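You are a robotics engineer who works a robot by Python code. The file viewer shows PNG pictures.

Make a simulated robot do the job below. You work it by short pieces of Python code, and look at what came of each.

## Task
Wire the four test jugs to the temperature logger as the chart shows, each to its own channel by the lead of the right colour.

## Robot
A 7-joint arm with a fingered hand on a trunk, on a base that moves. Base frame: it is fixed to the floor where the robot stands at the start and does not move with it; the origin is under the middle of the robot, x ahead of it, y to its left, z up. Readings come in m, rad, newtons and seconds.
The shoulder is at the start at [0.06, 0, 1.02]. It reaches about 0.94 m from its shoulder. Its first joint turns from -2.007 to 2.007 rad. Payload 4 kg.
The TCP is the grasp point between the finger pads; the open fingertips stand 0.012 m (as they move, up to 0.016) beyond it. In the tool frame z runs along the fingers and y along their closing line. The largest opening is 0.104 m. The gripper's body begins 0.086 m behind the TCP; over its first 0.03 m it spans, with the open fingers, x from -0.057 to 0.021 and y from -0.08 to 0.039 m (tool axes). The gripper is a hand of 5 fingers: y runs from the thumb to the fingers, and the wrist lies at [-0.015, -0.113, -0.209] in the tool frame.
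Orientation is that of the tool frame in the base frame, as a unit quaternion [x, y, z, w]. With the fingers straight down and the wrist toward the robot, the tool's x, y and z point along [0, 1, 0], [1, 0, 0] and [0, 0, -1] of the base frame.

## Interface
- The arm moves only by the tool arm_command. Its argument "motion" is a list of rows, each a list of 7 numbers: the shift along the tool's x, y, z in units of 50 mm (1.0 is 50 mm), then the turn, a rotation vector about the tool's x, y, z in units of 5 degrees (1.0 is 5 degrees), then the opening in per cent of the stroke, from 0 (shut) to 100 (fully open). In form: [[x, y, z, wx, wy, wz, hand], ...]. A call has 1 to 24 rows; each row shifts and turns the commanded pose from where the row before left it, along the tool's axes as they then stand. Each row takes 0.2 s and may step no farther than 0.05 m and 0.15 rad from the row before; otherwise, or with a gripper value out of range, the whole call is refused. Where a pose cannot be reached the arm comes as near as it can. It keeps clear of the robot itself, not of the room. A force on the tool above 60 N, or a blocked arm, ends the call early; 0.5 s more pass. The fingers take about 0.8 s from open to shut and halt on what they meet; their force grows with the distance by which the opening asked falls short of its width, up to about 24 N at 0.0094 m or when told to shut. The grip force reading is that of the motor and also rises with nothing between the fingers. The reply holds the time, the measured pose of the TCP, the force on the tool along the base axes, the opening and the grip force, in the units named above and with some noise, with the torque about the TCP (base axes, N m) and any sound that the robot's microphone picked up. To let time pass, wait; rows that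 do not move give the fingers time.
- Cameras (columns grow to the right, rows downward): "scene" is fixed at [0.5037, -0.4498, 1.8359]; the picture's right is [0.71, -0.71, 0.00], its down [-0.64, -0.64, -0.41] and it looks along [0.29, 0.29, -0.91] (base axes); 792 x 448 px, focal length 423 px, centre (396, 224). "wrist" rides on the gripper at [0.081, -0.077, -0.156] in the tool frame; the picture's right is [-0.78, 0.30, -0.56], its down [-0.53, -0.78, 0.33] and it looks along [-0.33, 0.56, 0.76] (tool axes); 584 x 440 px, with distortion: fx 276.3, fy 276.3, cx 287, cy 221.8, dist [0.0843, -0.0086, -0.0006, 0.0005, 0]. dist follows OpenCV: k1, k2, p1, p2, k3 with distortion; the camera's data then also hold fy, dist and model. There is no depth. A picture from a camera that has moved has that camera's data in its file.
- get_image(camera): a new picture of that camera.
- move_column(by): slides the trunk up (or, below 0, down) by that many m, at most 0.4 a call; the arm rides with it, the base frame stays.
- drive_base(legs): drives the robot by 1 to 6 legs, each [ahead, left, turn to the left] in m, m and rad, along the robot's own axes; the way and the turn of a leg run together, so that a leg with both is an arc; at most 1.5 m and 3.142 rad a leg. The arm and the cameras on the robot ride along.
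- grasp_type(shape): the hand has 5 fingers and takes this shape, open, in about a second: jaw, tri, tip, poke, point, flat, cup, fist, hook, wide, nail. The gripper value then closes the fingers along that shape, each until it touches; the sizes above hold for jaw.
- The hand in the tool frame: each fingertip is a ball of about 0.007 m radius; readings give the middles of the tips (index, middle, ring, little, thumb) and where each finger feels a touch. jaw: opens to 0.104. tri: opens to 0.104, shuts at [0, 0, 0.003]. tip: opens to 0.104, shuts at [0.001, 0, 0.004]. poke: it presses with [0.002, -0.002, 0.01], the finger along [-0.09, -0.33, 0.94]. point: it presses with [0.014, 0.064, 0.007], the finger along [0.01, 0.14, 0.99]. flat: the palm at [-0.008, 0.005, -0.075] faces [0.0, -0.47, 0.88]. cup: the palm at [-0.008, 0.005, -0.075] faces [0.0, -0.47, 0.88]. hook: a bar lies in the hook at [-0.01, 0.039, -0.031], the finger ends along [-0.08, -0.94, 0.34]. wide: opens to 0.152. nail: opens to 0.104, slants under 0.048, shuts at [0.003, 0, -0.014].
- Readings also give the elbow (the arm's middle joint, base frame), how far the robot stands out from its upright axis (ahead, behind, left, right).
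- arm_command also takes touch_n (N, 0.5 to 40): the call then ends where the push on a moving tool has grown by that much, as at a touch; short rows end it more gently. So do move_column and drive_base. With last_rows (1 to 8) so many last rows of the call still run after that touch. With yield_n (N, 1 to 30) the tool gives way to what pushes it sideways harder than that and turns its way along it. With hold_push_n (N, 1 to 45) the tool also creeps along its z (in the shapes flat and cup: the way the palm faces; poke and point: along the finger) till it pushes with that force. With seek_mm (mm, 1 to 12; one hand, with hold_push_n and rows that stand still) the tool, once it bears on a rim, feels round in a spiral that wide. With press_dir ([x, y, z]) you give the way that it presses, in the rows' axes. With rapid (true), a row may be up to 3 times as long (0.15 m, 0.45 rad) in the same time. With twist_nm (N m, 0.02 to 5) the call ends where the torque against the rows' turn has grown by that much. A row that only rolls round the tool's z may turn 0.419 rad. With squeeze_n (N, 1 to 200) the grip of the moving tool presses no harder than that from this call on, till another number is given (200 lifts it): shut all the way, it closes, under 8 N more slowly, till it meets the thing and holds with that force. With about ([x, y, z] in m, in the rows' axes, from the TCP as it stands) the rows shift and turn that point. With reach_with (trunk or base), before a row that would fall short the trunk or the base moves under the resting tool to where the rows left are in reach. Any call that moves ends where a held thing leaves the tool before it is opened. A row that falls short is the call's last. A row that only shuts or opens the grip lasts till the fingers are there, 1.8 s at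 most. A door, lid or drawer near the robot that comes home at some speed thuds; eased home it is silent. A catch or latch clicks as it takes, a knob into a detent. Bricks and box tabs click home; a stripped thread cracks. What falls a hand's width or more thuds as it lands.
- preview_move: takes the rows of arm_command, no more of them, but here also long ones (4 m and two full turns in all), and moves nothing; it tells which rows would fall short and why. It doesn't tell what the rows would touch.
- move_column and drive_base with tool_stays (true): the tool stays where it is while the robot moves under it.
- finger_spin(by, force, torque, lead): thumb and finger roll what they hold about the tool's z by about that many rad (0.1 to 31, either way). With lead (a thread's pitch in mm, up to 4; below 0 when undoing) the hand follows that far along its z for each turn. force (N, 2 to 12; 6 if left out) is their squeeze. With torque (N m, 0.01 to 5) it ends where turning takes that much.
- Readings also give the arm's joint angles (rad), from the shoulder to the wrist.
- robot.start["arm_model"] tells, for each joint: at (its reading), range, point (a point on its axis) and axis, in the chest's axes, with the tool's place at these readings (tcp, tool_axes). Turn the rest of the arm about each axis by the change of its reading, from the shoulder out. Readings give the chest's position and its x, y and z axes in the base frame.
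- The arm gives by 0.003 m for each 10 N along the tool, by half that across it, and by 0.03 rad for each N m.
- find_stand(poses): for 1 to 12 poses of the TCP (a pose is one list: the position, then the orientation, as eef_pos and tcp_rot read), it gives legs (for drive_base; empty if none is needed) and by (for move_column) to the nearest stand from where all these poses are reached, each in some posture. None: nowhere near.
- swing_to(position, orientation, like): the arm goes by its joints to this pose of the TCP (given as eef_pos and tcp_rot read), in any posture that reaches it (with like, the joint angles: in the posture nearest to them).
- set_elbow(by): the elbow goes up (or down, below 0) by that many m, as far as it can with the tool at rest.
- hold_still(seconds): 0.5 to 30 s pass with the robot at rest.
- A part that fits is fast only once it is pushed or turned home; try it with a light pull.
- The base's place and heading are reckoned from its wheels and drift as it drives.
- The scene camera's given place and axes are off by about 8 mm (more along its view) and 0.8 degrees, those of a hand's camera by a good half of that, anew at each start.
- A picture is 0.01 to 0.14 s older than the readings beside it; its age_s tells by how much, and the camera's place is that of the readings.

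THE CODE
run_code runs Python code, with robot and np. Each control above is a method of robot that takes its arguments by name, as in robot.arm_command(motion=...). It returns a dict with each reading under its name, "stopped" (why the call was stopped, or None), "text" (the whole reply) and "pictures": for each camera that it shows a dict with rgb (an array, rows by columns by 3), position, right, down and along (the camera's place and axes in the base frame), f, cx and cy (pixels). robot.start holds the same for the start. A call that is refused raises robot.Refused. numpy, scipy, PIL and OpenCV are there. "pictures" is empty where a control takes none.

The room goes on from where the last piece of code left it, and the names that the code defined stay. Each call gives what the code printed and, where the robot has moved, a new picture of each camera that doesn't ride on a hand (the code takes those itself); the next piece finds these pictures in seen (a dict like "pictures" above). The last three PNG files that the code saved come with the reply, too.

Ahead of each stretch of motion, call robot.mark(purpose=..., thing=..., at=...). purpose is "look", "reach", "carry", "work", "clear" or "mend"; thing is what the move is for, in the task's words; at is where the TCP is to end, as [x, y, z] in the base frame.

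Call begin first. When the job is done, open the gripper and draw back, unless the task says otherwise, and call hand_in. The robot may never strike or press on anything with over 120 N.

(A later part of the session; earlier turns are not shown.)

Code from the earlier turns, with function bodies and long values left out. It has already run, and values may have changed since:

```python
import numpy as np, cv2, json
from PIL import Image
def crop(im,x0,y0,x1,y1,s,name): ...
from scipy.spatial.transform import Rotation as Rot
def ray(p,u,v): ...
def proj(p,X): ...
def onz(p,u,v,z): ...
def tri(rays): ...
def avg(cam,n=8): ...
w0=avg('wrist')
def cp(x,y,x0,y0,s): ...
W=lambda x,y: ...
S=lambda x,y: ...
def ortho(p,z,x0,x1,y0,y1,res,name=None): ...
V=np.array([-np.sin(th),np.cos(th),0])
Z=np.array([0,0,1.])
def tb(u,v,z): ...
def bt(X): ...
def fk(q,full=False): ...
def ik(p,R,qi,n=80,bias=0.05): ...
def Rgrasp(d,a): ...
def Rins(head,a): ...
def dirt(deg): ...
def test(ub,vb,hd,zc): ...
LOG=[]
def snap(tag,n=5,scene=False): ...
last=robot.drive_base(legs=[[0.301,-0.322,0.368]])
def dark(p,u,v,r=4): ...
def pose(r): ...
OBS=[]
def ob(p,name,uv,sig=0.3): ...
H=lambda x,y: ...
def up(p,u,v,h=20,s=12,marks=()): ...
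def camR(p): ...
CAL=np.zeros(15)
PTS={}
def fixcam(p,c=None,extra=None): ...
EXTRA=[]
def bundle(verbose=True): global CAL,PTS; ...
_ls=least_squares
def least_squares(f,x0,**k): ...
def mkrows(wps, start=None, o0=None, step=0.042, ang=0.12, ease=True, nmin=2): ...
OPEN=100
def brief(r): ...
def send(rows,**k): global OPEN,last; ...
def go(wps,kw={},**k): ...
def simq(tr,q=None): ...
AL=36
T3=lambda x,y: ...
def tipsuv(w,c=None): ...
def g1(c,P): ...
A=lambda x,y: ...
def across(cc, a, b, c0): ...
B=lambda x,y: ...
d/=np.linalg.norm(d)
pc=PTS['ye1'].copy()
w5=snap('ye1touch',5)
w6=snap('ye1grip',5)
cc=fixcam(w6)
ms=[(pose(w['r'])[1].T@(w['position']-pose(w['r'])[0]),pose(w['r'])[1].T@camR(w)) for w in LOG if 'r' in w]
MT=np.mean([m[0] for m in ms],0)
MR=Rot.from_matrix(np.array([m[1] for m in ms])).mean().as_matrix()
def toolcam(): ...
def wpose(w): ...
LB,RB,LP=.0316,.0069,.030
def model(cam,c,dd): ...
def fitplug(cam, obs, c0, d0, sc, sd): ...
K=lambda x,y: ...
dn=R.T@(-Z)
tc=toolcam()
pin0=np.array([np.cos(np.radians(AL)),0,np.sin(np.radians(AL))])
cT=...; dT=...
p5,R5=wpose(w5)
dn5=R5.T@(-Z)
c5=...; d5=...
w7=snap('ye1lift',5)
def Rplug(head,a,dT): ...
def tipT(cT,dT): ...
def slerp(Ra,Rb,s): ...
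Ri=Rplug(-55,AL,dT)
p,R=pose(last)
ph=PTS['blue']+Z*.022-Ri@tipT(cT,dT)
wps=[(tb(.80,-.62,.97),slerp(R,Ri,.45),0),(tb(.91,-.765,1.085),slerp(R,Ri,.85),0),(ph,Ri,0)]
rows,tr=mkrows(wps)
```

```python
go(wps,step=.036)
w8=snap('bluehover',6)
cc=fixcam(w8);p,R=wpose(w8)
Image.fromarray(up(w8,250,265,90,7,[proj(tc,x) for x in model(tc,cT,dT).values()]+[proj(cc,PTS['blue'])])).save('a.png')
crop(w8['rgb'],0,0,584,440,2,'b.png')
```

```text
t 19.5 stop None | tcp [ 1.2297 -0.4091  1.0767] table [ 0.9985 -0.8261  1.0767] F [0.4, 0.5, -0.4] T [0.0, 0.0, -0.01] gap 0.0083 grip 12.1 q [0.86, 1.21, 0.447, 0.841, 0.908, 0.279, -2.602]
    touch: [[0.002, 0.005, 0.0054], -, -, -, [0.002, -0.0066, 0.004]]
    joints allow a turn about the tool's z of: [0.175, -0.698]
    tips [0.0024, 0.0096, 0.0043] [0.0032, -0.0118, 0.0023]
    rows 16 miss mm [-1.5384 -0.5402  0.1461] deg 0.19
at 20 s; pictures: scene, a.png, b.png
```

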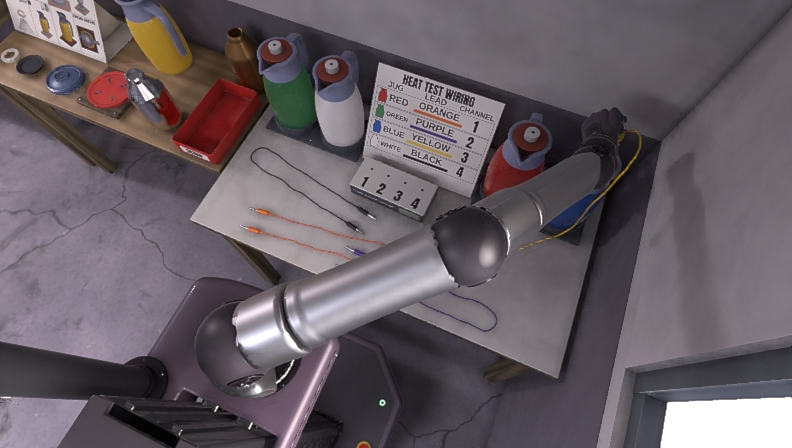

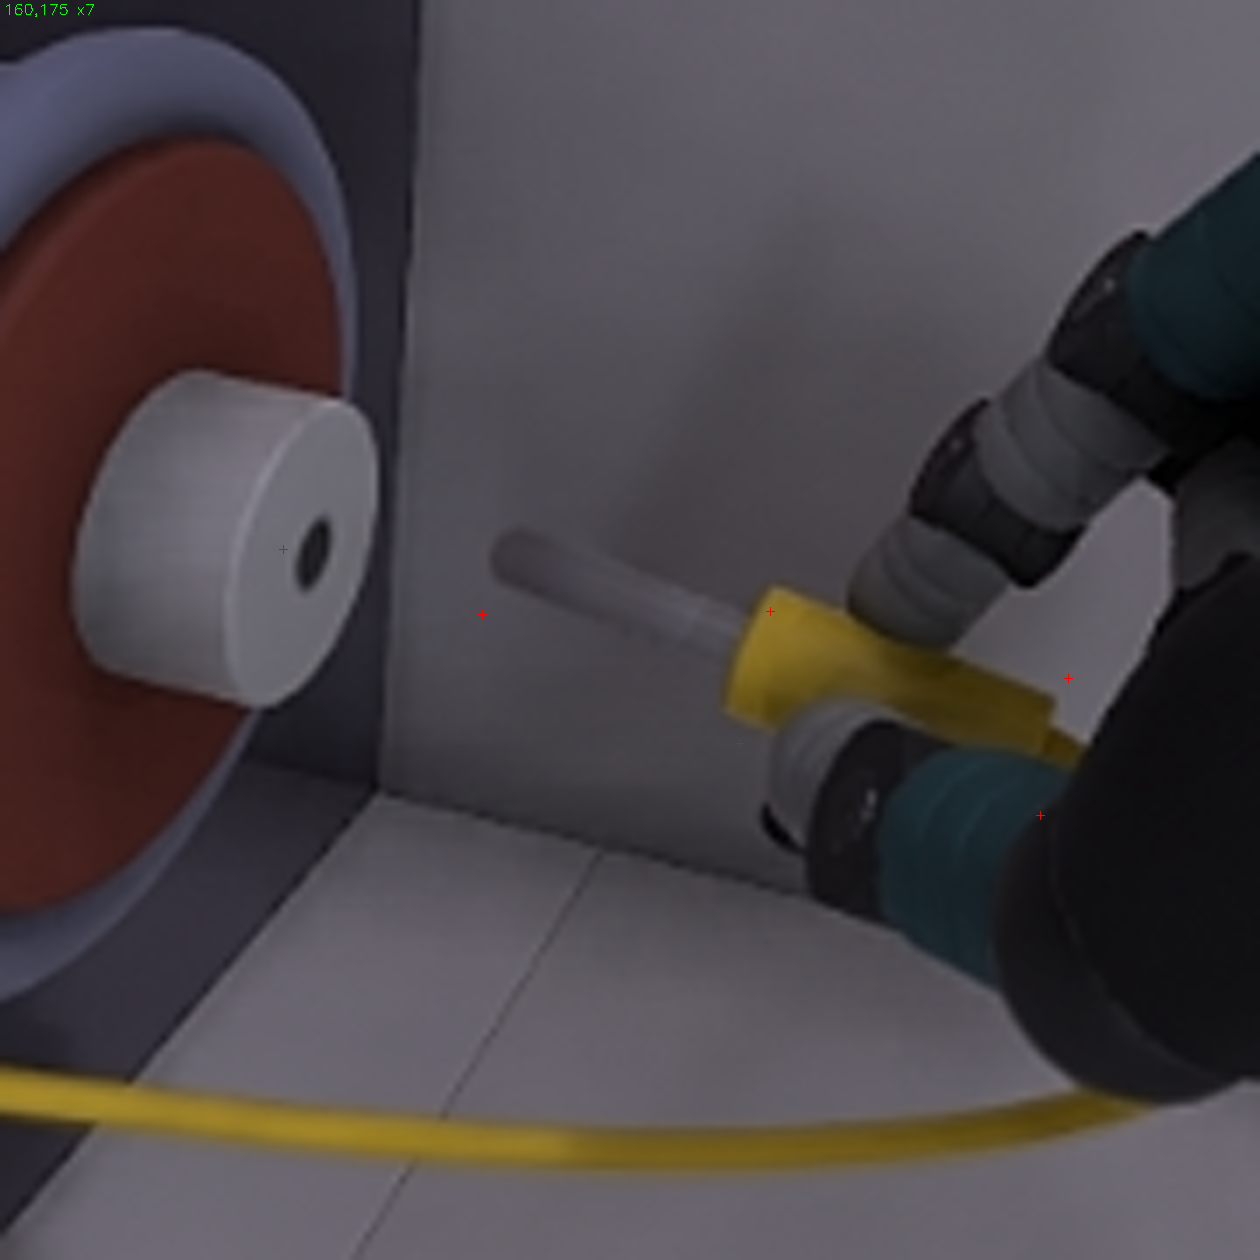

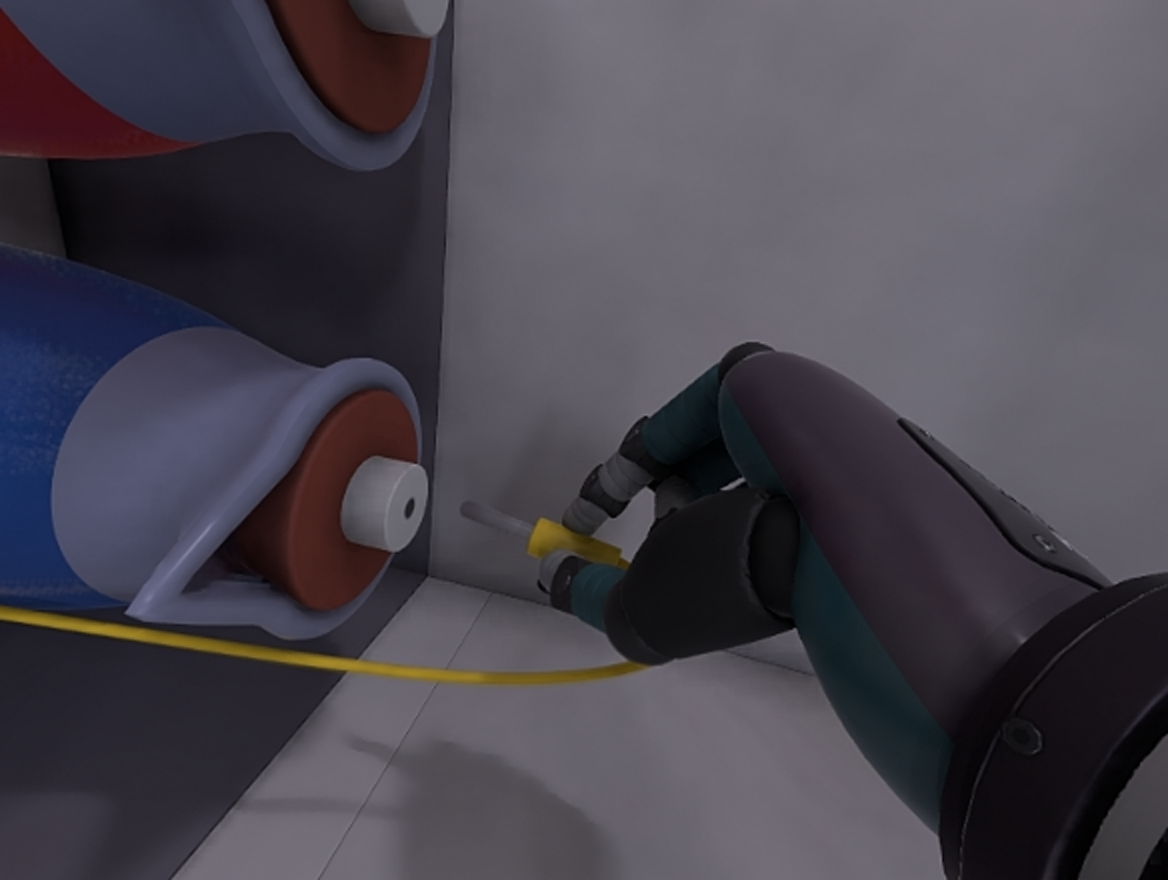

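```python
from scipy.ndimage import map_coordinates, gaussian_filter
def projN(p,X):
    d=np.atleast_2d(X)-p['position'];cz=d@p['along'];x=d@p['right']/cz;y=d@p['down']/cz
    if 'dist' in p:
        k1,k2,p1,p2,k3=p['dist'];r2=x*x+y*y;s=1+k1*r2+k2*r2*r2
        x,y=x*s+2*p1*x*y+p2*(r2+2*x*x),y*s+p1*(r2+2*y*y)+2*p2*x*y
    return np.stack([p['f']*x+p['cx'],p['f']*y+p['cy']],1)
DIM=np.array([.0316,.0069,.030,.0031])
def contour(cam,c,dd,dim=None):
    lb,rb,lp,rp=DIM if dim is None else dim
    v=c-cam['position'];n=np.cross(dd,v);n/=np.linalg.norm(n)
    if projN(cam,c+n*.005)[0,1]>projN(cam,c)[0,1]: n=-n
    m=np.cross(n,dd);m*=-np.sign(m@v);h=abs(m@v)   # m: toward the camera
    P=[];N=[];G=[]
    for sg,nm in((1,'t'),(-1,'b')):
        for s in np.linspace(-.44,.44,16):
            k=rb/h;P.append(c+dd*s*lb+rb*(sg*n*np.sqrt(1-k*k)+m*k));N.append(sg*n);G.append('body'+nm)
        for s in np.linspace(.1,.86,14):
            k=rp/h;P.append(c+dd*(lb/2+s*lp)+rp*(sg*n*np.sqrt(1-k*k)+m*k));N.append(sg*n);G.append('pin'+nm)
    for a in np.radians(np.linspace(-62,62,13)):
        P.append(c+dd*lb/2+rb*(m*np.cos(a)+n*np.sin(a)));N.append(dd);G.append('front')
    for a in np.radians(np.linspace(-62,62,13)):
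        P.append(c-dd*lb/2+rb*(m*np.cos(a)+n*np.sin(a)));N.append(-dd);G.append('rear')
    t=c+dd*(lb/2+lp-rp);vv=(t-cam['position']);vv/=np.linalg.norm(vv);e=dd-vv*(vv@dd);e/=np.linalg.norm(e)
    for a in np.radians(np.linspace(-70,70,11)):
        u=e*np.cos(a)+n*np.sin(a);P.append(t+rp*u);N.append(u);G.append('tip')
    P=np.array(P);N=np.array(N);uv=projN(cam,P);nn=projN(cam,P+N*.0005)-uv;nn/=np.linalg.norm(nn,axis=1)[:,None]
    return uv,nn,np.array(G)
def edges(img,uv,nn,rng):
    ts=np.arange(-rng,rng+.01,.1);out=[];st=[]
    for a,n in zip(uv,nn):
        tg=np.array([-n[1],n[0]]);pts=a[None,None]+ts[:,None,None]*n+np.array([-.5,0,.5])[None,:,None]*tg
        def smp(o): return np.stack([map_coordinates(img[...,k],[pts[...,1]+o*n[1],pts[...,0]+o*n[0]],order=3,prefilter=False).mean(1) for k in range(3)],1)
        g=np.linalg.norm(smp(.5)-smp(-.5),axis=1);i=np.argmax(g*np.exp(-.5*(ts/(rng*1.2))**2));
        lo,hi=max(0,i-5),min(len(ts),i+6);i=lo+np.argmax(g[lo:hi])
        out.append(a+ts[i]*n);st.append(g[i] if 0<i<len(ts)-1 else 0)
    return np.array(out),np.array(st)
from scipy.ndimage import spline_filter
def efit(w,cam,c0,d0,sc,sd,cs=None,ds=None,dims=False,show=None,skip=None):
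    img=np.stack([spline_filter(w['rgb'][...,k].astype(float)) for k in range(3)],-1)
    x=np.zeros(10)
    if cs is not None: x[:3]=cs-c0;x[3:6]=ds-d0
    def un(x): dd=d0+x[3:6];return c0+x[:3],dd/np.linalg.norm(dd),DIM+x[6:]
    for rng in (2,1.5,1.2,1.0):
        uv,nn,G=contour(cam,*un(x));E,st=edges(img,uv,nn,rng)
        ok=st>4
        if skip is not None: ok&=~skip(uv,G)
        def f(x):
            u,n,_=contour(cam,*un(x));r=((u-E)*nn).sum(1)[ok]/.3
            r=np.sign(r)*np.sqrt(2*np.log1p(r*r/2))
            return np.r_[r,sc@x[:3],sd@(un(x)[1]-d0),x[3:6]@d0*100,x[6:]/(.001 if dims else 1e-5)]
        s=_ls(f,x,x_scale=.001,method='lm');x=s.x
    c,dd,dim=un(x);uv,nn,G=contour(cam,c,dd,dim);r=((uv-E)*nn).sum(1)
    sdv=np.sqrt(np.diag(np.linalg.inv(s.jac.T@s.jac)))
    print('  c',c,'d',dd,'alpha %.1f yaw %.1f'%(np.degrees(np.arctan2(dd[2],abs(dd[0]))),np.degrees(np.arcsin(dd[1]))),'sd',sdv[:6],'dim',dim if dims else '',{g:round(float(np.median(r[ok&(G==g)])),2) for g in np.unique(G[ok])})
    m=uv.mean(0);h=int(np.abs(uv-m).max()+12);sc_=max(2,int(450/h));im=up(w,m[0],m[1],h,sc_);x0,y0=int(m[0])-h,int(m[1])-h
    for a,b,o in zip(uv,E,ok):
        cv2.circle(im,(int((a[0]-x0+.5)*sc_),int((a[1]-y0+.5)*sc_)),1,(255,0,0),-1)
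        if o: cv2.circle(im,(int((b[0]-x0+.5)*sc_),int((b[1]-y0+.5)*sc_)),2,(0,255,0),1)
    im=im[im.shape[0]//5:im.shape[0]*4//5] if np.ptp(uv[:,1])<h else im
    return c,dd,dim,cv2.resize(im,(900,int(900*im.shape[0]/im.shape[1])))
def skipA(uv,G):
    th_=np.array([283.,292.]);ix=np.array([290.,259.])
    return (np.linalg.norm(uv-ix,axis=1)<10.5)|((uv[:,0]>272)&((G=='bodyb')|((G=='rear')&(uv[:,1]>277))))
a5=efit(w5,tc,c5,d5,np.vstack([np.eye(3)/.003,dn5/.0003]),np.vstack([np.eye(3)/.2,dn5/.005]),dims=True)
a6=efit(w6,tc,cT,dT,np.vstack([np.eye(3)/.003,dn/.0003]),np.vstack([np.eye(3)/.2,dn/.005]),dims=True,skip=skipA)
a7=efit(w7,tc,cT,dT,np.vstack([np.eye(3)/.003,dn/.0003]),np.vstack([np.eye(3)/.2,dn/.005]),dims=True,skip=skipA)
K8=lambda x,y:cp(x,y,160,175,7)
c8,d8=fitplug(tc,{'ft':K8(772,585),'fb':K8(726,712),'rt':K8(1057,700),'tip':K8(489,550)},cT,dT,np.eye(3)/.001,np.eye(3)/.2)
DIM=(a5[2]+a6[2]+a7[2])/3
a8=efit(w8,tc,cT,dT,np.eye(3)/.001,np.eye(3)/.3,cs=c8,ds=d8,skip=skipA);print(c8,d8)
Image.fromarray(np.vstack([a5[3],a7[3],a8[3]])).save('a.png')
ob(w8,'blue',dark(w8,*K8(313,554),r=8));bundle(False);print(CAL,PTS['blue'])
```

```text
c [-0.001  -0.0011  0.0054] d [0.8098 0.0007 0.5867] alpha 35.9 yaw 0.0 sd [0.0001 0.0001 0.0003 0.0086 0.0027 0.0071] dim [0.0321 0.0069 0.0296 0.0015] {np.str_('bodyb'): 0.0, np.str_('bodyt'): 0.0, np.str_('front'): 0.0, np.str_('pinb'): 0.04, np.str_('pint'): -0.04, np.str_('rear'): 0.03, np.str_('tip'): 0.09}
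  c [-0.0011 -0.0017  0.0057] d [ 0.8073 -0.0605  0.587 ] alpha 36.0 yaw -3.5 sd [0.0002 0.0002 0.0003 0.0086 0.0042 0.0071] dim [0.0321 0.0068 0.0292 0.0031] {np.str_('bodyb'): -0.08, np.str_('bodyt'): -0.04, np.str_('front'): -0.07, np.str_('pinb'): 0.12, np.str_('pint'): -0.05, np.str_('rear'): -0.04, np.str_('tip'): -0.13}
  c [-0.0009 -0.0017  0.0058] d [ 0.8074 -0.06    0.587 ] alpha 36.0 yaw -3.4 sd [0.0002 0.0002 0.0003 0.0086 0.0039 0.0072] dim [0.0315 0.0067 0.0293 0.0029] {np.str_('bodyb'): 0.03, np.str_('bodyt'): -0.01, np.str_('front'): -0.08, np.str_('pinb'): -0.01, np.str_('pint'): -0.02, np.str_('rear'): -0.01, np.str_('tip'): 0.07}
  res px [ 0.2  0.3 -0.3  0.2  0.3 -0.3  0.  -0.2]
  c [-0.0002 -0.0014  0.0065] d [0.8687 0.0731 0.49  ] alpha 29.4 yaw 4.2 sd [0.0003 0.0004 0.0008 0.011  0.0059 0.0107] dim  {np.str_('bodyb'): -0.08, np.str_('bodyt'): 0.08, np.str_('front'): -0.0, np.str_('pinb'): 0.5, np.str_('pint'): -0.05, np.str_('tip'): 0.01}
[ 0.0003 -0.0019  0.0066] [0.8481 0.0716 0.525 ]
[-0.0049 -0.0001 -0.0086 -0.0019 -0.0024 -0.0017 -0.0009 -0.0013 -0.0009
 -0.0023  0.004   0.001   0.0009 -0.0049 -0.0048] [ 1.2332 -0.4127  1.0097]
at 20 s; pictures: a.png
```

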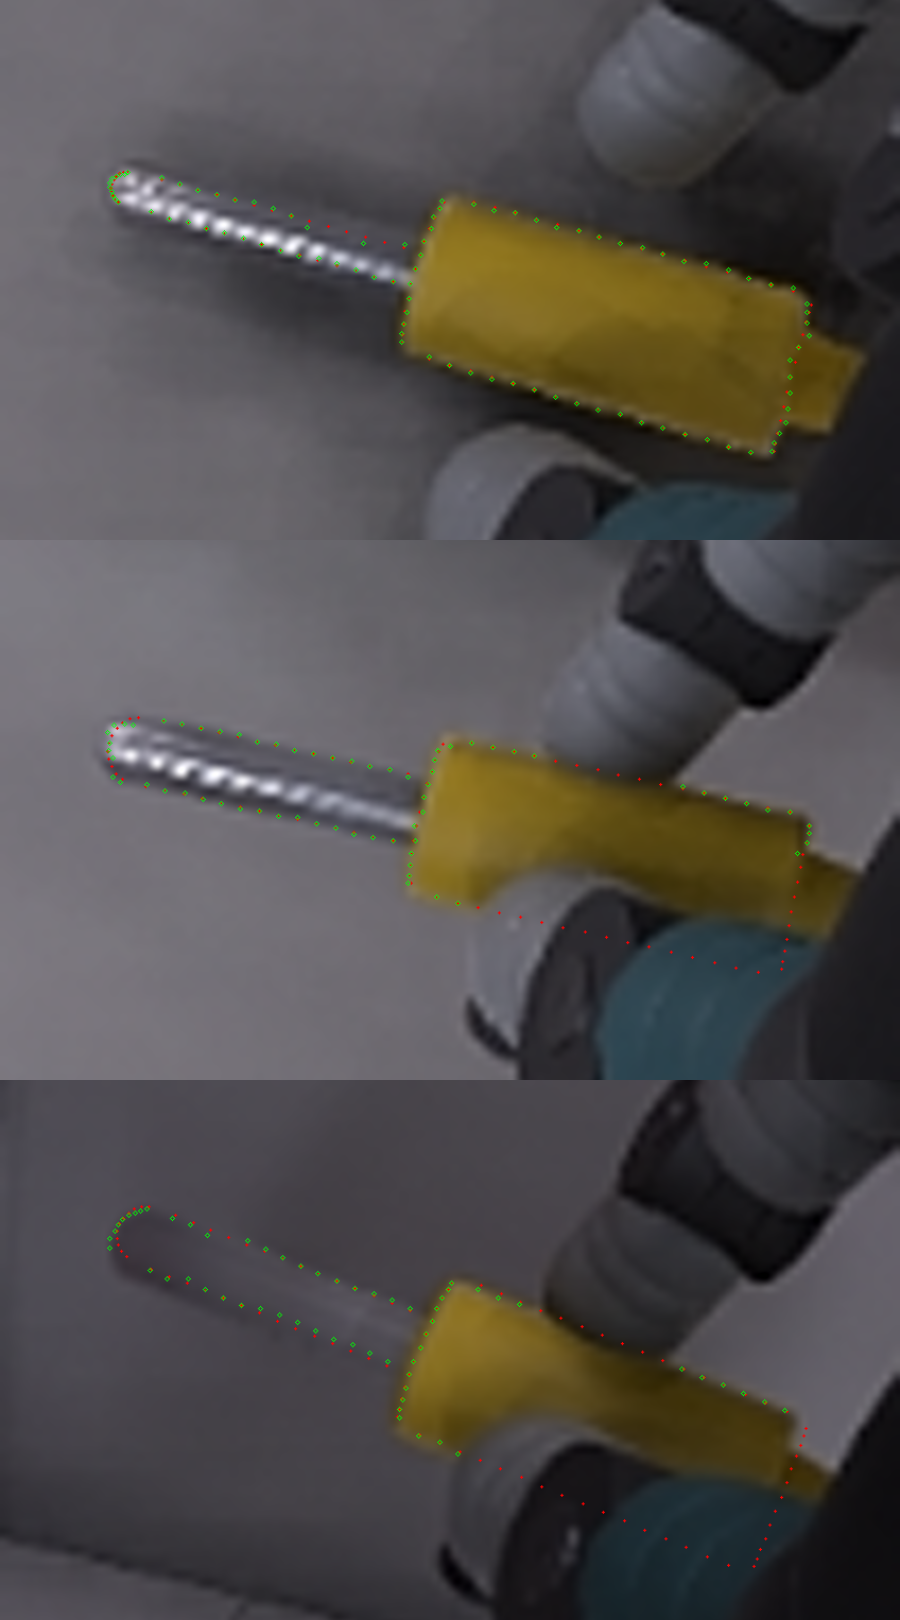

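```python
DIM=np.array([.032,.0069,.030,.0031]);LB=.032
ob(w5,'ye1',proj(tc,a5[0]),.4)
EXTRA.append(lambda c,P:[(P['ye1'][2]-.7078)/.0007])
bundle();tc=toolcam()
def skipA(uv,G):
    ix=np.array([290.,259.])
    return (np.linalg.norm(uv-ix,axis=1)<10.5)|((uv[:,0]>270)&((G=='bodyb')|((G=='rear')&(uv[:,1]>281))))
a7=efit(w7,tc,cT,dT,np.vstack([np.eye(3)/.003,dn/.0003]),np.vstack([np.eye(3)/.2,dn/.005]),skip=skipA)
a7f=efit(w7,tc,a7[0],a7[1],np.eye(3)/.001,np.eye(3)/.3,skip=skipA)
c8,d8=fitplug(tc,{'ft':K8(772,585),'fb':K8(726,712),'rt':K8(1057,700),'tip':K8(489,550)},a7[0],a7[1],np.eye(3)/.001,np.eye(3)/.2);print(c8,d8)
a8=efit(w8,tc,a7[0],a7[1],np.eye(3)/.001,np.eye(3)/.3,cs=c8,ds=d8,skip=skipA)
g=w8['rgb'].astype(float);e8=dict(w8);e8['rgb']=np.clip((g-40)*3.5,0,255).astype(np.uint8)
Image.fromarray(np.vstack([a7f[3],a8[3],up(e8,272,268,50,9)[200:700]])).save('a.png')
```

```text
cal [-0.0048  0.0003 -0.0081 -0.0008 -0.0024 -0.0017 -0.0007 -0.0009 -0.0014
 -0.0014  0.0045  0.0004 -0.0001 -0.0045 -0.0052] 
sd [0.0005 0.0006 0.0008 0.002  0.0013 0.0018 0.0046 0.0043 0.0026 0.0037
 0.0039 0.0031 0.0012 0.0014 0.0024]
bl1 [0.8333 0.0017 0.708 ] table [ 0.7775 -0.2998  0.708 ] sd [0.0009 0.001  0.0007]
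bl2 [ 0.7763 -0.008   0.7081] table [ 0.7209 -0.2882  0.7081] sd [0.0008 0.001  0.0007]
blue [ 1.2339 -0.4128  1.0096] table [ 1.0011 -0.8311  1.0096] sd [0.0025 0.0007 0.0012]
green [0.9195 0.4048 1.0096] table [1.0037 0.0449 1.0096] sd [0.002  0.0032 0.0014]
h1 [0.9342 0.0659 0.7566] table [ 0.8948 -0.2763  0.7566] sd [0.0009 0.0011 0.0008]
h2 [0.9517 0.0139 0.7566] table [ 0.8923 -0.3312  0.7566] sd [0.0008 0.001  0.0008]
h3 [ 0.9692 -0.0381  0.7566] table [ 0.8898 -0.386   0.7566] sd [0.0008 0.0009 0.0008]
h4 [ 0.9867 -0.0901  0.7566] table [ 0.8873 -0.4408  0.7566] sd [0.0009 0.0008 0.0008]
pu1 [ 0.7331 -0.0865  0.7086] table [ 0.6522 -0.3458  0.7086] sd [0.0008 0.001  0.0011]
pu2 [ 0.6779 -0.1059  0.7081] table [ 0.5937 -0.3439  0.7081] sd [0.0011 0.0011 0.0008]
red [ 1.1748 -0.2558  1.0096] table [ 1.0028 -0.6633  1.0096] sd [0.002  0.0008 0.0013]
white [0.9808 0.247  1.0096] table [ 1.0038 -0.1244  1.0096] sd [0.0019 0.0026 0.0014]
ye1 [ 0.8824 -0.1938  0.7081] table [ 0.7526 -0.4997  0.7081] sd [0.0007 0.0007 0.0006]
ye2 [ 0.8358 -0.2291  0.7083] table [ 0.6964 -0.5159  0.7083] sd [0.0008 0.0008 0.0008]
rms 0.3367311527744422 []
  c [-0.0012 -0.0017  0.0061] d [ 0.8048 -0.0543  0.5911] alpha 36.3 yaw -3.1 sd [0.0001 0.0001 0.0002 0.0084 0.0031 0.0069] dim  {np.str_('bodyb'): 0.51, np.str_('bodyt'): 0.09, np.str_('front'): 0.02, np.str_('pinb'): 0.31, np.str_('pint'): 0.19, np.str_('rear'): 0.19, np.str_('tip'): 0.04}
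  c [-0.0016 -0.0013  0.0069] d [ 0.7957 -0.0476  0.6039] alpha 37.2 yaw -2.7 sd [0.0003 0.0003 0.0006 0.0099 0.0053 0.0104] dim  {np.str_('bodyb'): 0.4, np.str_('bodyt'): 0.02, np.str_('front'): -0.06, np.str_('pinb'): 0.25, np.str_('pint'): 0.25, np.str_('rear'): -0.01, np.str_('tip'): -0.01}
  res px [ 0.2  0.4 -0.3  0.1  0.3 -0.2  0.  -0.2]
[ 0.     -0.0016  0.0069] [0.8589 0.0609 0.5085]
  c [-0.0008 -0.0008  0.0083] d [0.8675 0.0565 0.4942] alpha 29.7 yaw 3.2 sd [0.0002 0.0003 0.0006 0.0104 0.0049 0.0094] dim  {np.str_('bodyb'): 0.04, np.str_('bodyt'): 0.1, np.str_('front'): 0.01, np.str_('pinb'): -0.09, np.str_('pint'): -0.16, np.str_('rear'): 0.33, np.str_('tip'): 0.02}
at 20 s; pictures: a.png
```

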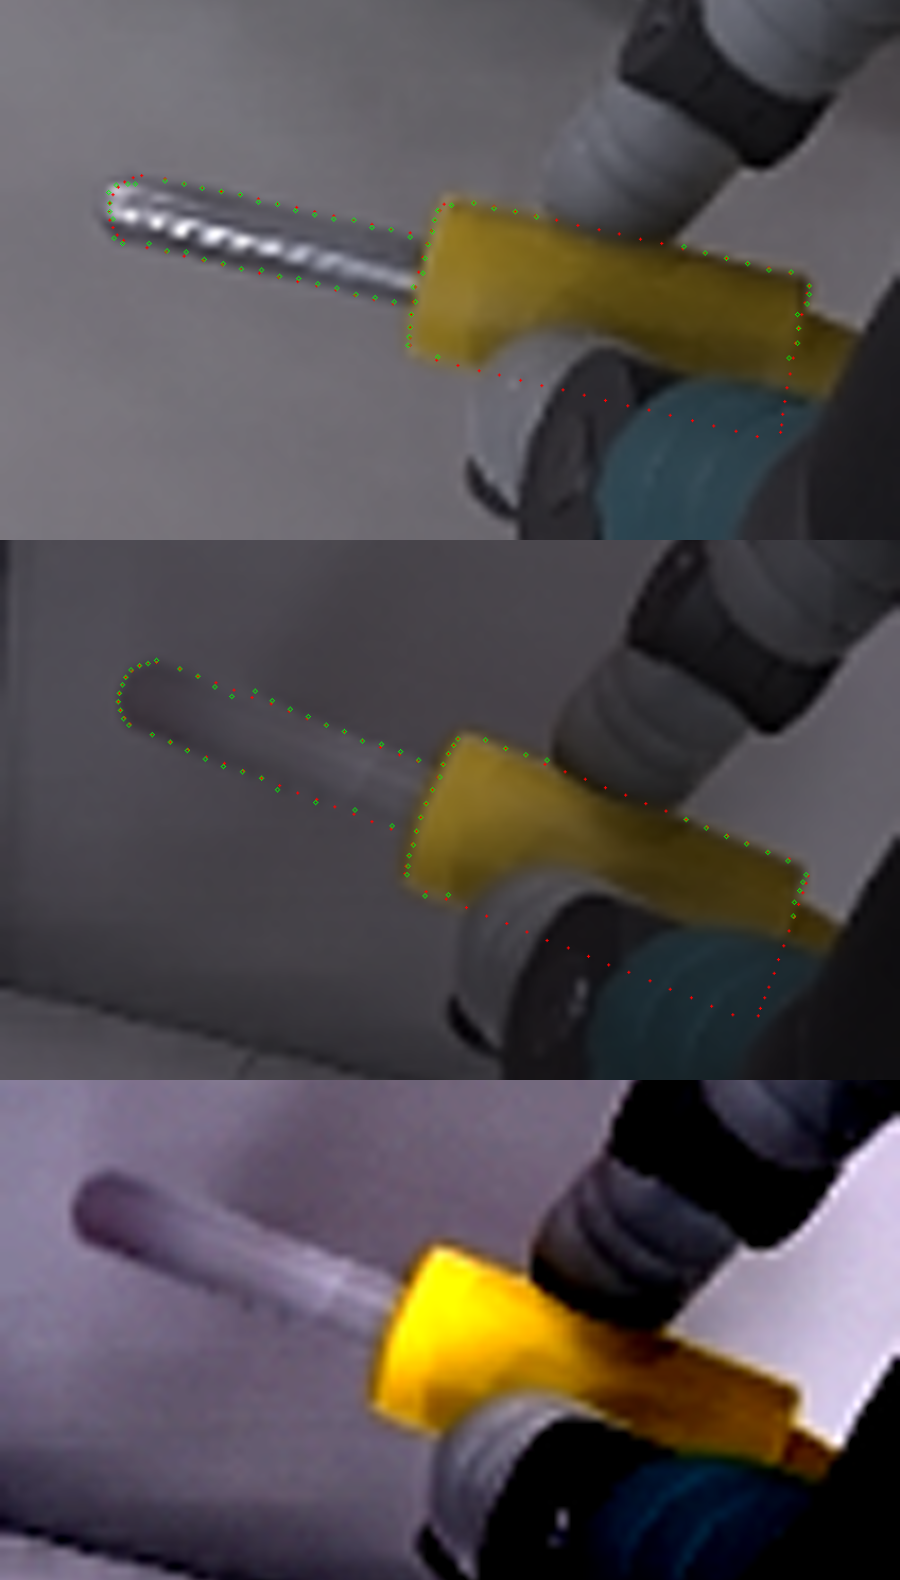

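```python
cT,dT=np.array([-.0005,-.0012,.0075]),a8[1]
def upright(R,dT):
    v=R@dT;ax=np.cross(v,-Z);s=np.linalg.norm(ax);return Rot.from_rotvec(ax/s*np.arctan2(s,v@-Z)).as_matrix()@R
def here(w):
    # mean of the reading and the picture's pose
    p1,R1=pose(last);p2,R2=wpose(w);return (p1+p2)/2,slerp(R1,R2,.5)
p,R=here(w8);print(pose(last)[0],wpose(w8)[0])
Ri=upright(R,dT);tT=tipT(a8[0],a8[1])
rows,tr=mkrows([(PTS['blue']+Z*.005-Ri@tT,Ri,0)],start=(p,R),step=.008,ang=.05)
print(robot.preview_move(motion=rows)['text'])
send(rows)
w9=snap('bluenear',6)
a9=efit(w9,tc,cT,dT,np.eye(3)/.001,np.eye(3)/.3,cs=a8[0],ds=a8[1],skip=skipA)
cc=fixcam(w9);p,R=wpose(w9)
print('tip',p+R@tipT(*a9[:2]),'dir',R@a9[1],'hole',PTS['blue'])
Image.fromarray(np.vstack([a9[3],up(w9,240,260,45,10,[proj(cc,PTS['blue']),proj(cc,np.r_[(p+R@tipT(*a9[:2]))[:2],PTS['blue'][2]])])])).save('a.png')
```

```text
[ 1.2297 -0.4091  1.0767] [ 1.23   -0.4106  1.078 ]
every row is in reach
fingertips at the last pose, as now bent (base frame): [[1.236, -0.4, 1.059], [1.19, -0.38, 1.1], [1.191, -0.382, 1.118], [1.193, -0.383, 1.131], [1.223, -0.417, 1.06]]
t 21.7 stop None | tcp [ 1.2279 -0.4069  1.063 ] table [ 0.9977 -0.8234  1.063 ] F [-0.4, -0.3, 0.0] T [-0.02, -0.01, -0.01] gap 0.0072 grip 12.0 q [0.899, 1.239, 0.59, 0.911, 0.86, 0.108, -2.815]
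    touch: [[0.0012, 0.0057, 0.0047], -, -, -, [-0.0005, -0.0067, 0.0048]]
    joints allow a turn about the tool's z of: [0.0, -1.047]
    tips [0.0022, 0.0102, 0.0039] [0.0004, -0.0117, 0.0029]
  c [-0.0005 -0.0005  0.0076] d [ 0.9378 -0.0883  0.3358] alpha 19.7 yaw -5.1 sd [0.0002 0.0002 0.0004 0.0116 0.0059 0.0114] dim  {np.str_('bodyb'): -0.58, np.str_('bodyt'): -0.01, np.str_('front'): 0.09, np.str_('pinb'): -0.06, np.str_('rear'): 0.05, np.str_('tip'): 0.03}
tip [ 1.2242 -0.4122  1.0165] dir [-0.2245 -0.0239 -0.9742] hole [ 1.2339 -0.4128  1.0096]
at 22 s; pictures: scene, a.png
```

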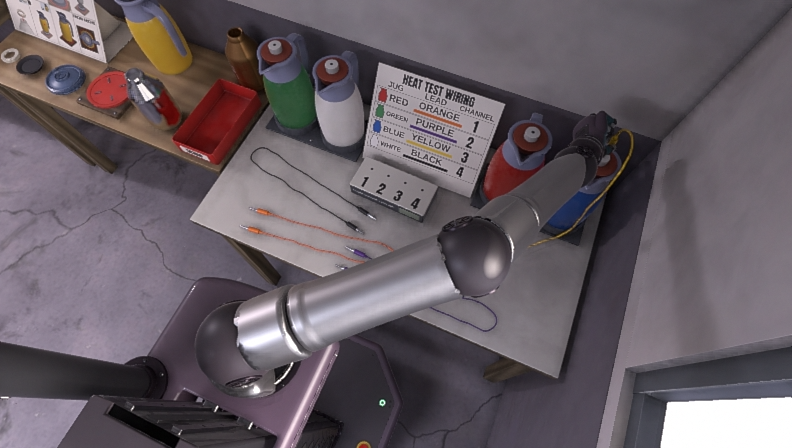

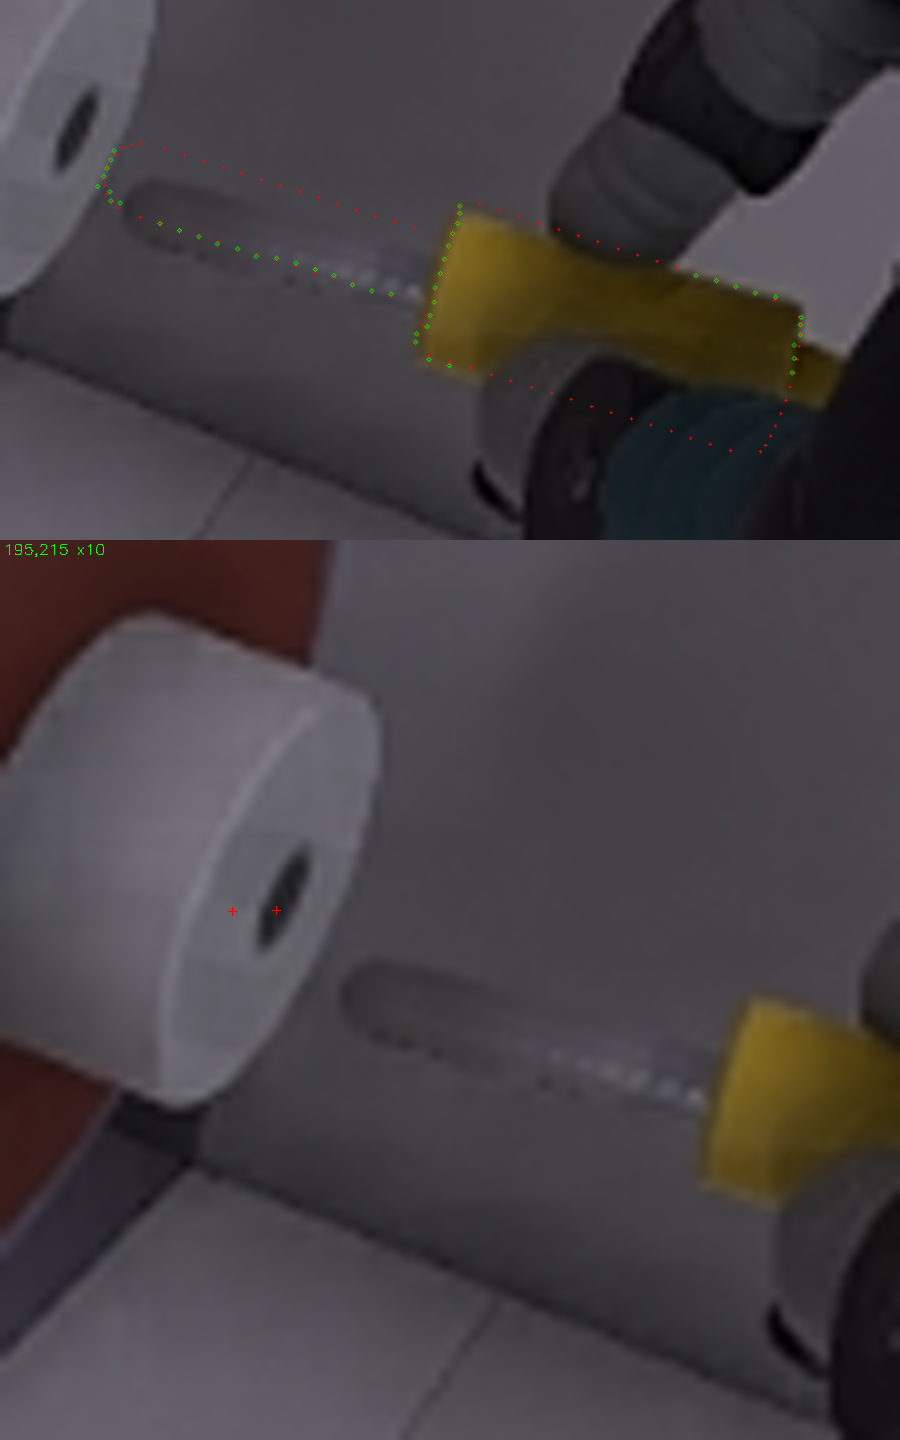

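```python
K9=lambda x,y:cp(x,y-540,195,215,10)
c9,d9=fitplug(tc,{'ft':K9(752,995),'fb':K9(704,1178),'tip':K9(339,990)},cT,dT,np.eye(3)/.001,np.eye(3)/.2);print(c9,d9)
a9=efit(w9,tc,cT,dT,np.eye(3)/.001,np.eye(3)/.3,cs=c9,ds=d9,skip=skipA)
ob(w9,'blue',dark(w9,*K9(284,898),r=8));bundle(False);print(CAL,PTS['blue']);tc=toolcam()
cc=fixcam(w9);p,R=wpose(w9)
print('tip',p+R@tipT(*a9[:2]),'dir',R@a9[1],'hole',PTS['blue'],'by this ray',onz(cc,*OBS[-1][2],PTS['blue'][2]))
Image.fromarray(a9[3]).save('a.png')
crop(w9['rgb'],0,0,584,440,2,'b.png')
```

```text
res px [-0.1 -0.  -0.1  0.2  0.1 -0.1]
[-0.001  -0.0005  0.007 ] [ 0.8389 -0.0541  0.5416]
  c [-0.0024  0.0001  0.0091] d [ 0.8656 -0.0652  0.4964] alpha 29.8 yaw -3.7 sd [0.0002 0.0003 0.0005 0.0102 0.0051 0.01  ] dim  {np.str_('bodyb'): 0.54, np.str_('bodyt'): 0.06, np.str_('front'): 0.08, np.str_('pinb'): -0.09, np.str_('pint'): -0.01, np.str_('rear'): 0.26, np.str_('tip'): 0.01}
[-0.0052  0.0003 -0.0081  0.0004 -0.0016 -0.0026 -0.0007 -0.0008  0.0019
 -0.0007  0.0043 -0.0011 -0.0006 -0.0044 -0.0062] [ 1.2299 -0.4117  1.0121]
tip [ 1.2336 -0.4165  1.0165] dir [-0.0664 -0.1024 -0.9925] hole [ 1.2299 -0.4117  1.0121] by this ray [ 1.2334 -0.4119  1.0121]
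at 22 s; pictures: a.png, b.png
```

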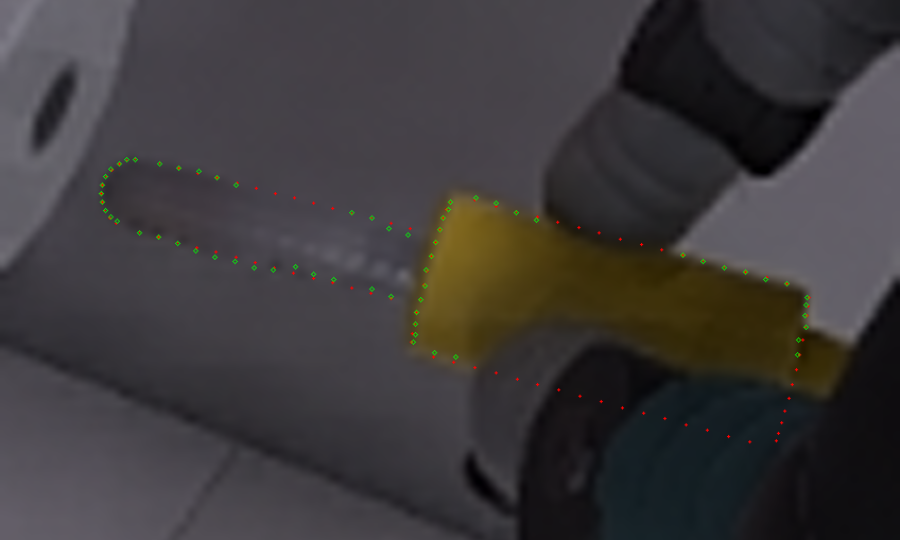

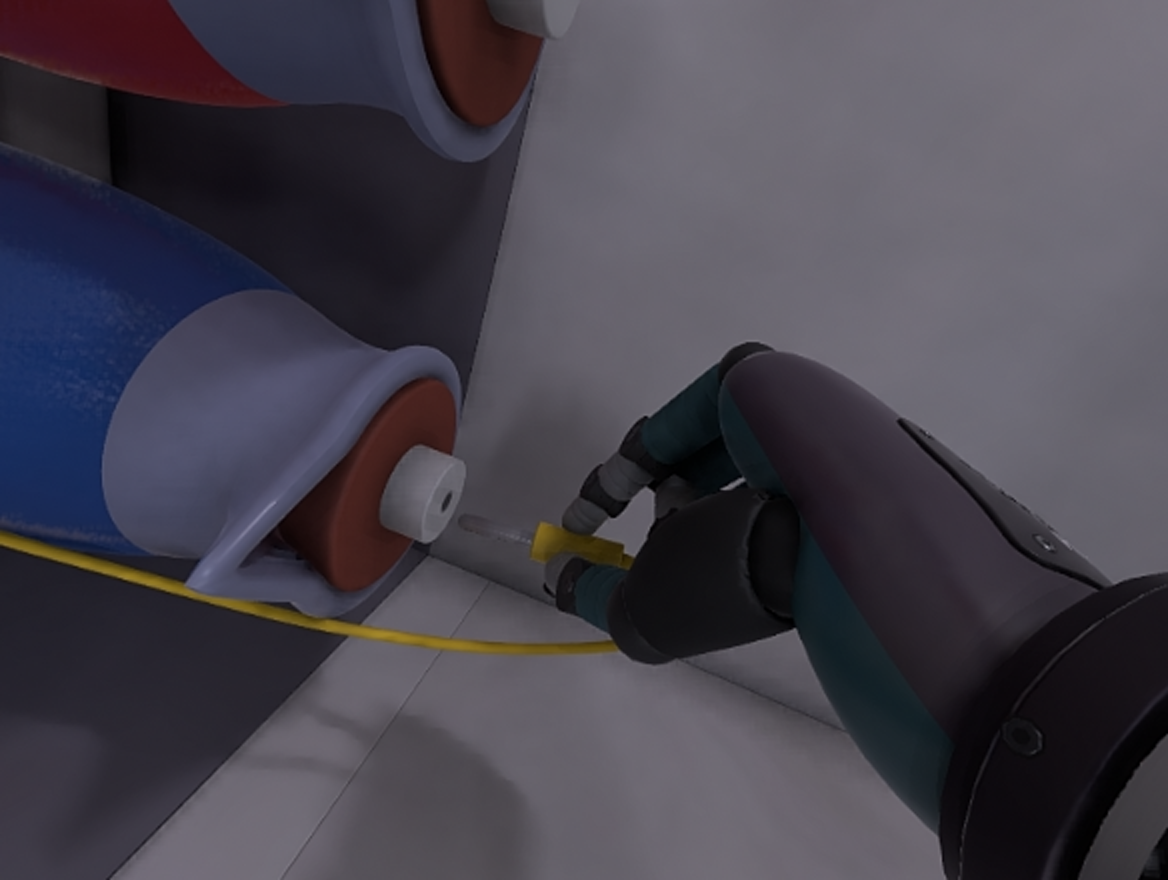

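```python
for i in range(4):
    q=robot.get_image(camera='wrist')['pictures']['wrist'];print(q['position'],q['along'],q['right'],q['age_s'])
print(w9['position'],w9['along'])
for w in LOG:
    if 'r' in w:
        p1,R1=pose(w['r']);p2,R2=wpose(w)
        C=np.array(w['r']['chest axes']).T;c=np.array(w['r']['chest position']);p3,R3=fk(np.array(w['r']['joint angles']));p3=C@p3+c;R3=C@R3
        print(w['tag'],(p2-p1)*1000,Rot.from_matrix(R2@R1.T).as_rotvec()*1000,'fk',(p3-p1)*1000,Rot.from_matrix(R3@R1.T).as_rotvec()*1000)
```

```text
[ 1.0406 -0.3729  1.0756] [ 0.993  -0.0002 -0.1183] [0.1111 0.3442 0.9323] 0.132
[ 1.0406 -0.3729  1.0756] [ 0.993  -0.0002 -0.1183] [0.1111 0.3442 0.9323] 0.132
[ 1.0406 -0.3729  1.0756] [ 0.993  -0.0002 -0.1183] [0.1111 0.3442 0.9323] 0.132
[ 1.0406 -0.3729  1.0756] [ 0.993  -0.0002 -0.1183] [0.1111 0.3442 0.9323] 0.132
[ 1.0406 -0.3729  1.0756] [ 0.993  -0.0002 -0.1183]
raised [-1.7584  0.864   1.1358] [2.1237 0.6541 1.7267] fk [-0.9377 -1.072   0.8026] [ 0.3459 -0.9054 -1.2628]
stand [-0.3612 -0.5854 -0.6281] [-1.9135  0.6862 -0.7209] fk [ 0.189   0.0453 -0.4363] [-0.0726 -0.3736 -2.6755]
ye1hover [ 0.2677 -0.5241  0.4421] [-0.1365 -0.9612  0.0565] fk [0.0777 0.3109 0.8343] [-0.9353 -1.8294 -0.0329]
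ye1low [ 0.4694  1.5411 -0.0808] [-0.5029  0.5573  1.2122] fk [0.0401 1.1301 1.0834] [-1.3718  1.2147 -0.6474]
ye1touch [ 0.5912  0.1806 -0.4711] [-1.0776 -0.5035 -2.3299] fk [-0.2387  0.9988 -0.8185] [-0.6304  1.0735 -2.6254]
ye1grip [ 0.5569  0.1527 -0.5647] [ 1.8707 -0.283  -0.9311] fk [-0.5925  1.373  -0.9321] [2.4963 1.0776 0.2771]
ye1lift [ 2.0485  0.4937 -0.0319] [-1.4427 -2.5513  1.0638] fk [-0.0824  1.0113 -0.9231] [-0.6557 -0.8733 -0.7909]
bluehover [ 0.2846 -1.4556  1.339 ] [-1.7528 -2.3011  2.341 ] fk [-0.1869  0.6399  0.1909] [ 1.9914 -2.5171  2.2166]
bluenear [1.2765 0.1431 1.6181] [-2.0774  3.1737  2.6575] fk [-0.2812  1.0725 -0.4174] [-0.1218  1.8207  1.0161]
at 22 s; pictures: none, as the robot has not moved
```

```python
def fkpose(r):
    C=Rot.from_matrix(np.array(r['chest axes']).T).as_matrix();c=np.array(r['chest position']);p3,R3=fk(np.array(r['joint angles']));return C@p3+c,C@R3
def fuse(w):
    if 'raw' not in w: w['raw']=wpose(w)
    p1,R1=pose(w['r']);p2,R2=w['raw'];p3,R3=fkpose(w['r'])
    p=.37*p1+.28*p2+.35*p3;R=Rot.from_matrix(np.array([R1,R2,R3])).mean().as_matrix()
    Rc=R@MR;w.update(position=p+R@MT,right=Rc[:,0],down=Rc[:,1],along=Rc[:,2])
for w in LOG:
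    if 'r' in w: fuse(w)
def snap(tag,n=5):
    w=avg('wrist',n); w['tag']=tag; w['r']={k:v for k,v in last.items() if k not in('pictures','text')}
    fuse(w);LOG.append(w); return w
EXTRA[0]=lambda c,P: g1(c,P)*.6
bundle();tc=toolcam()
for w in (w8,w9):
    o=[o for o in OBS if o[0] is w][0];print(onz(fixcam(w),*o[2],PTS['blue'][2]))
a9=efit(w9,tc,cT,dT,np.eye(3)/.0007,np.eye(3)/.3,cs=c9,ds=d9,skip=skipA)
p,R=wpose(w9);print('tip',p+R@tipT(*a9[:2]),'dir',R@a9[1],'hole',PTS['blue'])
```

```text
cal [-0.0043  0.0001 -0.0076 -0.     -0.0035 -0.0036  0.0005 -0.0007  0.0013
 -0.0012  0.0038 -0.0008 -0.0002 -0.0037 -0.0051] 
sd [0.0007 0.0008 0.0009 0.002  0.0013 0.0019 0.0046 0.0043 0.0025 0.0037
 0.0039 0.0031 0.0012 0.0014 0.0024]
bl1 [0.8333 0.0021 0.708 ] table [ 0.7777 -0.2994  0.708 ] sd [0.001  0.0012 0.0007]
bl2 [ 0.7764 -0.0077  0.7081] table [ 0.7211 -0.2879  0.7081] sd [0.001  0.0012 0.0007]
blue [ 1.2318 -0.411   1.0107] table [ 0.9998 -0.8286  1.0107] sd [0.0024 0.0008 0.001 ]
green [0.918  0.4028 1.0107] table [1.0015 0.0435 1.0107] sd [0.002  0.0031 0.0012]
h1 [0.9339 0.0664 0.7568] table [ 0.8947 -0.2759  0.7568] sd [0.001  0.0012 0.0008]
h2 [0.9515 0.0144 0.7568] table [ 0.8923 -0.3306  0.7568] sd [0.001  0.0011 0.0008]
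h3 [ 0.9691 -0.0375  0.7568] table [ 0.8899 -0.3854  0.7568] sd [0.001  0.001  0.0008]
h4 [ 0.9867 -0.0894  0.7568] table [ 0.8876 -0.4402  0.7568] sd [0.001  0.001  0.0008]
pu1 [ 0.7335 -0.0862  0.7085] table [ 0.6527 -0.3456  0.7085] sd [0.001  0.0012 0.0011]
pu2 [ 0.6784 -0.1056  0.7081] table [ 0.5943 -0.3438  0.7081] sd [0.0012 0.0013 0.0008]
red [ 1.1735 -0.2549  1.0107] table [ 1.0019 -0.662   1.0107] sd [0.0019 0.001  0.0011]
white [0.9793 0.2457 1.0107] table [ 1.0019 -0.1251  1.0107] sd [0.0019 0.0025 0.0012]
ye1 [ 0.8825 -0.1933  0.7081] table [ 0.7529 -0.4993  0.7081] sd [0.0009 0.0009 0.0006]
ye2 [ 0.8363 -0.2285  0.7083] table [ 0.6971 -0.5154  0.7083] sd [0.001  0.001  0.0008]
rms 0.3482856480086176 []
[ 1.2302 -0.4106  1.0107]
[ 1.2346 -0.4116  1.0107]
  c [-0.0022  0.0002  0.0081] d [ 0.8581 -0.0593  0.51  ] alpha 30.7 yaw -3.4 sd [0.0002 0.0002 0.0005 0.0099 0.0048 0.0095] dim  {np.str_('bodyb'): 0.59, np.str_('bodyt'): 0.06, np.str_('front'): 0.15, np.str_('pinb'): -0.05, np.str_('pint'): 0.01, np.str_('rear'): 0.48, np.str_('tip'): 0.01}
tip [ 1.2327 -0.4158  1.0155] dir [-0.0489 -0.1047 -0.9933] hole [ 1.2318 -0.411   1.0107]
at 22 s; pictures: none, as the robot has not moved
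```

```python
def relrows(steps,R=None,op=None):
    # steps: (shift in base axes, turn in base axes[, opening]) for each row
    R=pose(last)[1] if R is None else R;rows=[]
    for s in steps:
        rv=np.array(s[1],float) if len(s)>1 and s[1] is not None else np.zeros(3)
        rows.append([float(x) for x in np.r_[R.T@np.array(s[0])/.05,np.degrees(R.T@rv)/5,s[2] if len(s)>2 else (OPEN if op is None else op)]]);R=Rot.from_rotvec(rv).as_matrix()@R
    return rows
robot.mark(purpose='work',thing='yellow plug into the blue jug',at=list(map(float,PTS['blue']+Z*.022)))
send(relrows([([-.0003,.003,-.001],),([-.0001,.0015,-.0015],),([0,0,-.002],),([0,0,-.002],),([0,0,-.002],),([0,0,-.002],),([0,0,-.002],)]),touch_n=2.5)
w10=snap('bluein',6)
Image.fromarray(up(w10,255,265,55,9)).save('a.png')
```

```text
t 24.0 stop stopped in row 7: the force on the tool changed by as much as was asked; the commanded pose now lies on the row's line, as far along as the tool got | tcp [ 1.2287 -0.3999  1.0531] table [ 1.0009 -0.8172  1.0531] F [0.5, 0.5, 1.8] T [0.0, 0.01, -0.01] gap 0.0084 grip 12.0 q [0.915, 1.272, 0.656, 0.909, 0.707, 0.075, -2.724]
    touch: [[0.0015, 0.0046, 0.0052], -, -, -, [0.0003, -0.0062, 0.0041]]
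    joints allow a turn about the tool's z of: [0.524, -1.047]
    stopped in row 7: the force on the tool changed by as much as was asked; the commanded pose now lies on the row's line, as far along as the tool got
    tips [0.0017, 0.0088, 0.0039] [-0.0005, -0.0121, 0.0016]
at 24 s; pictures: scene, a.png
```

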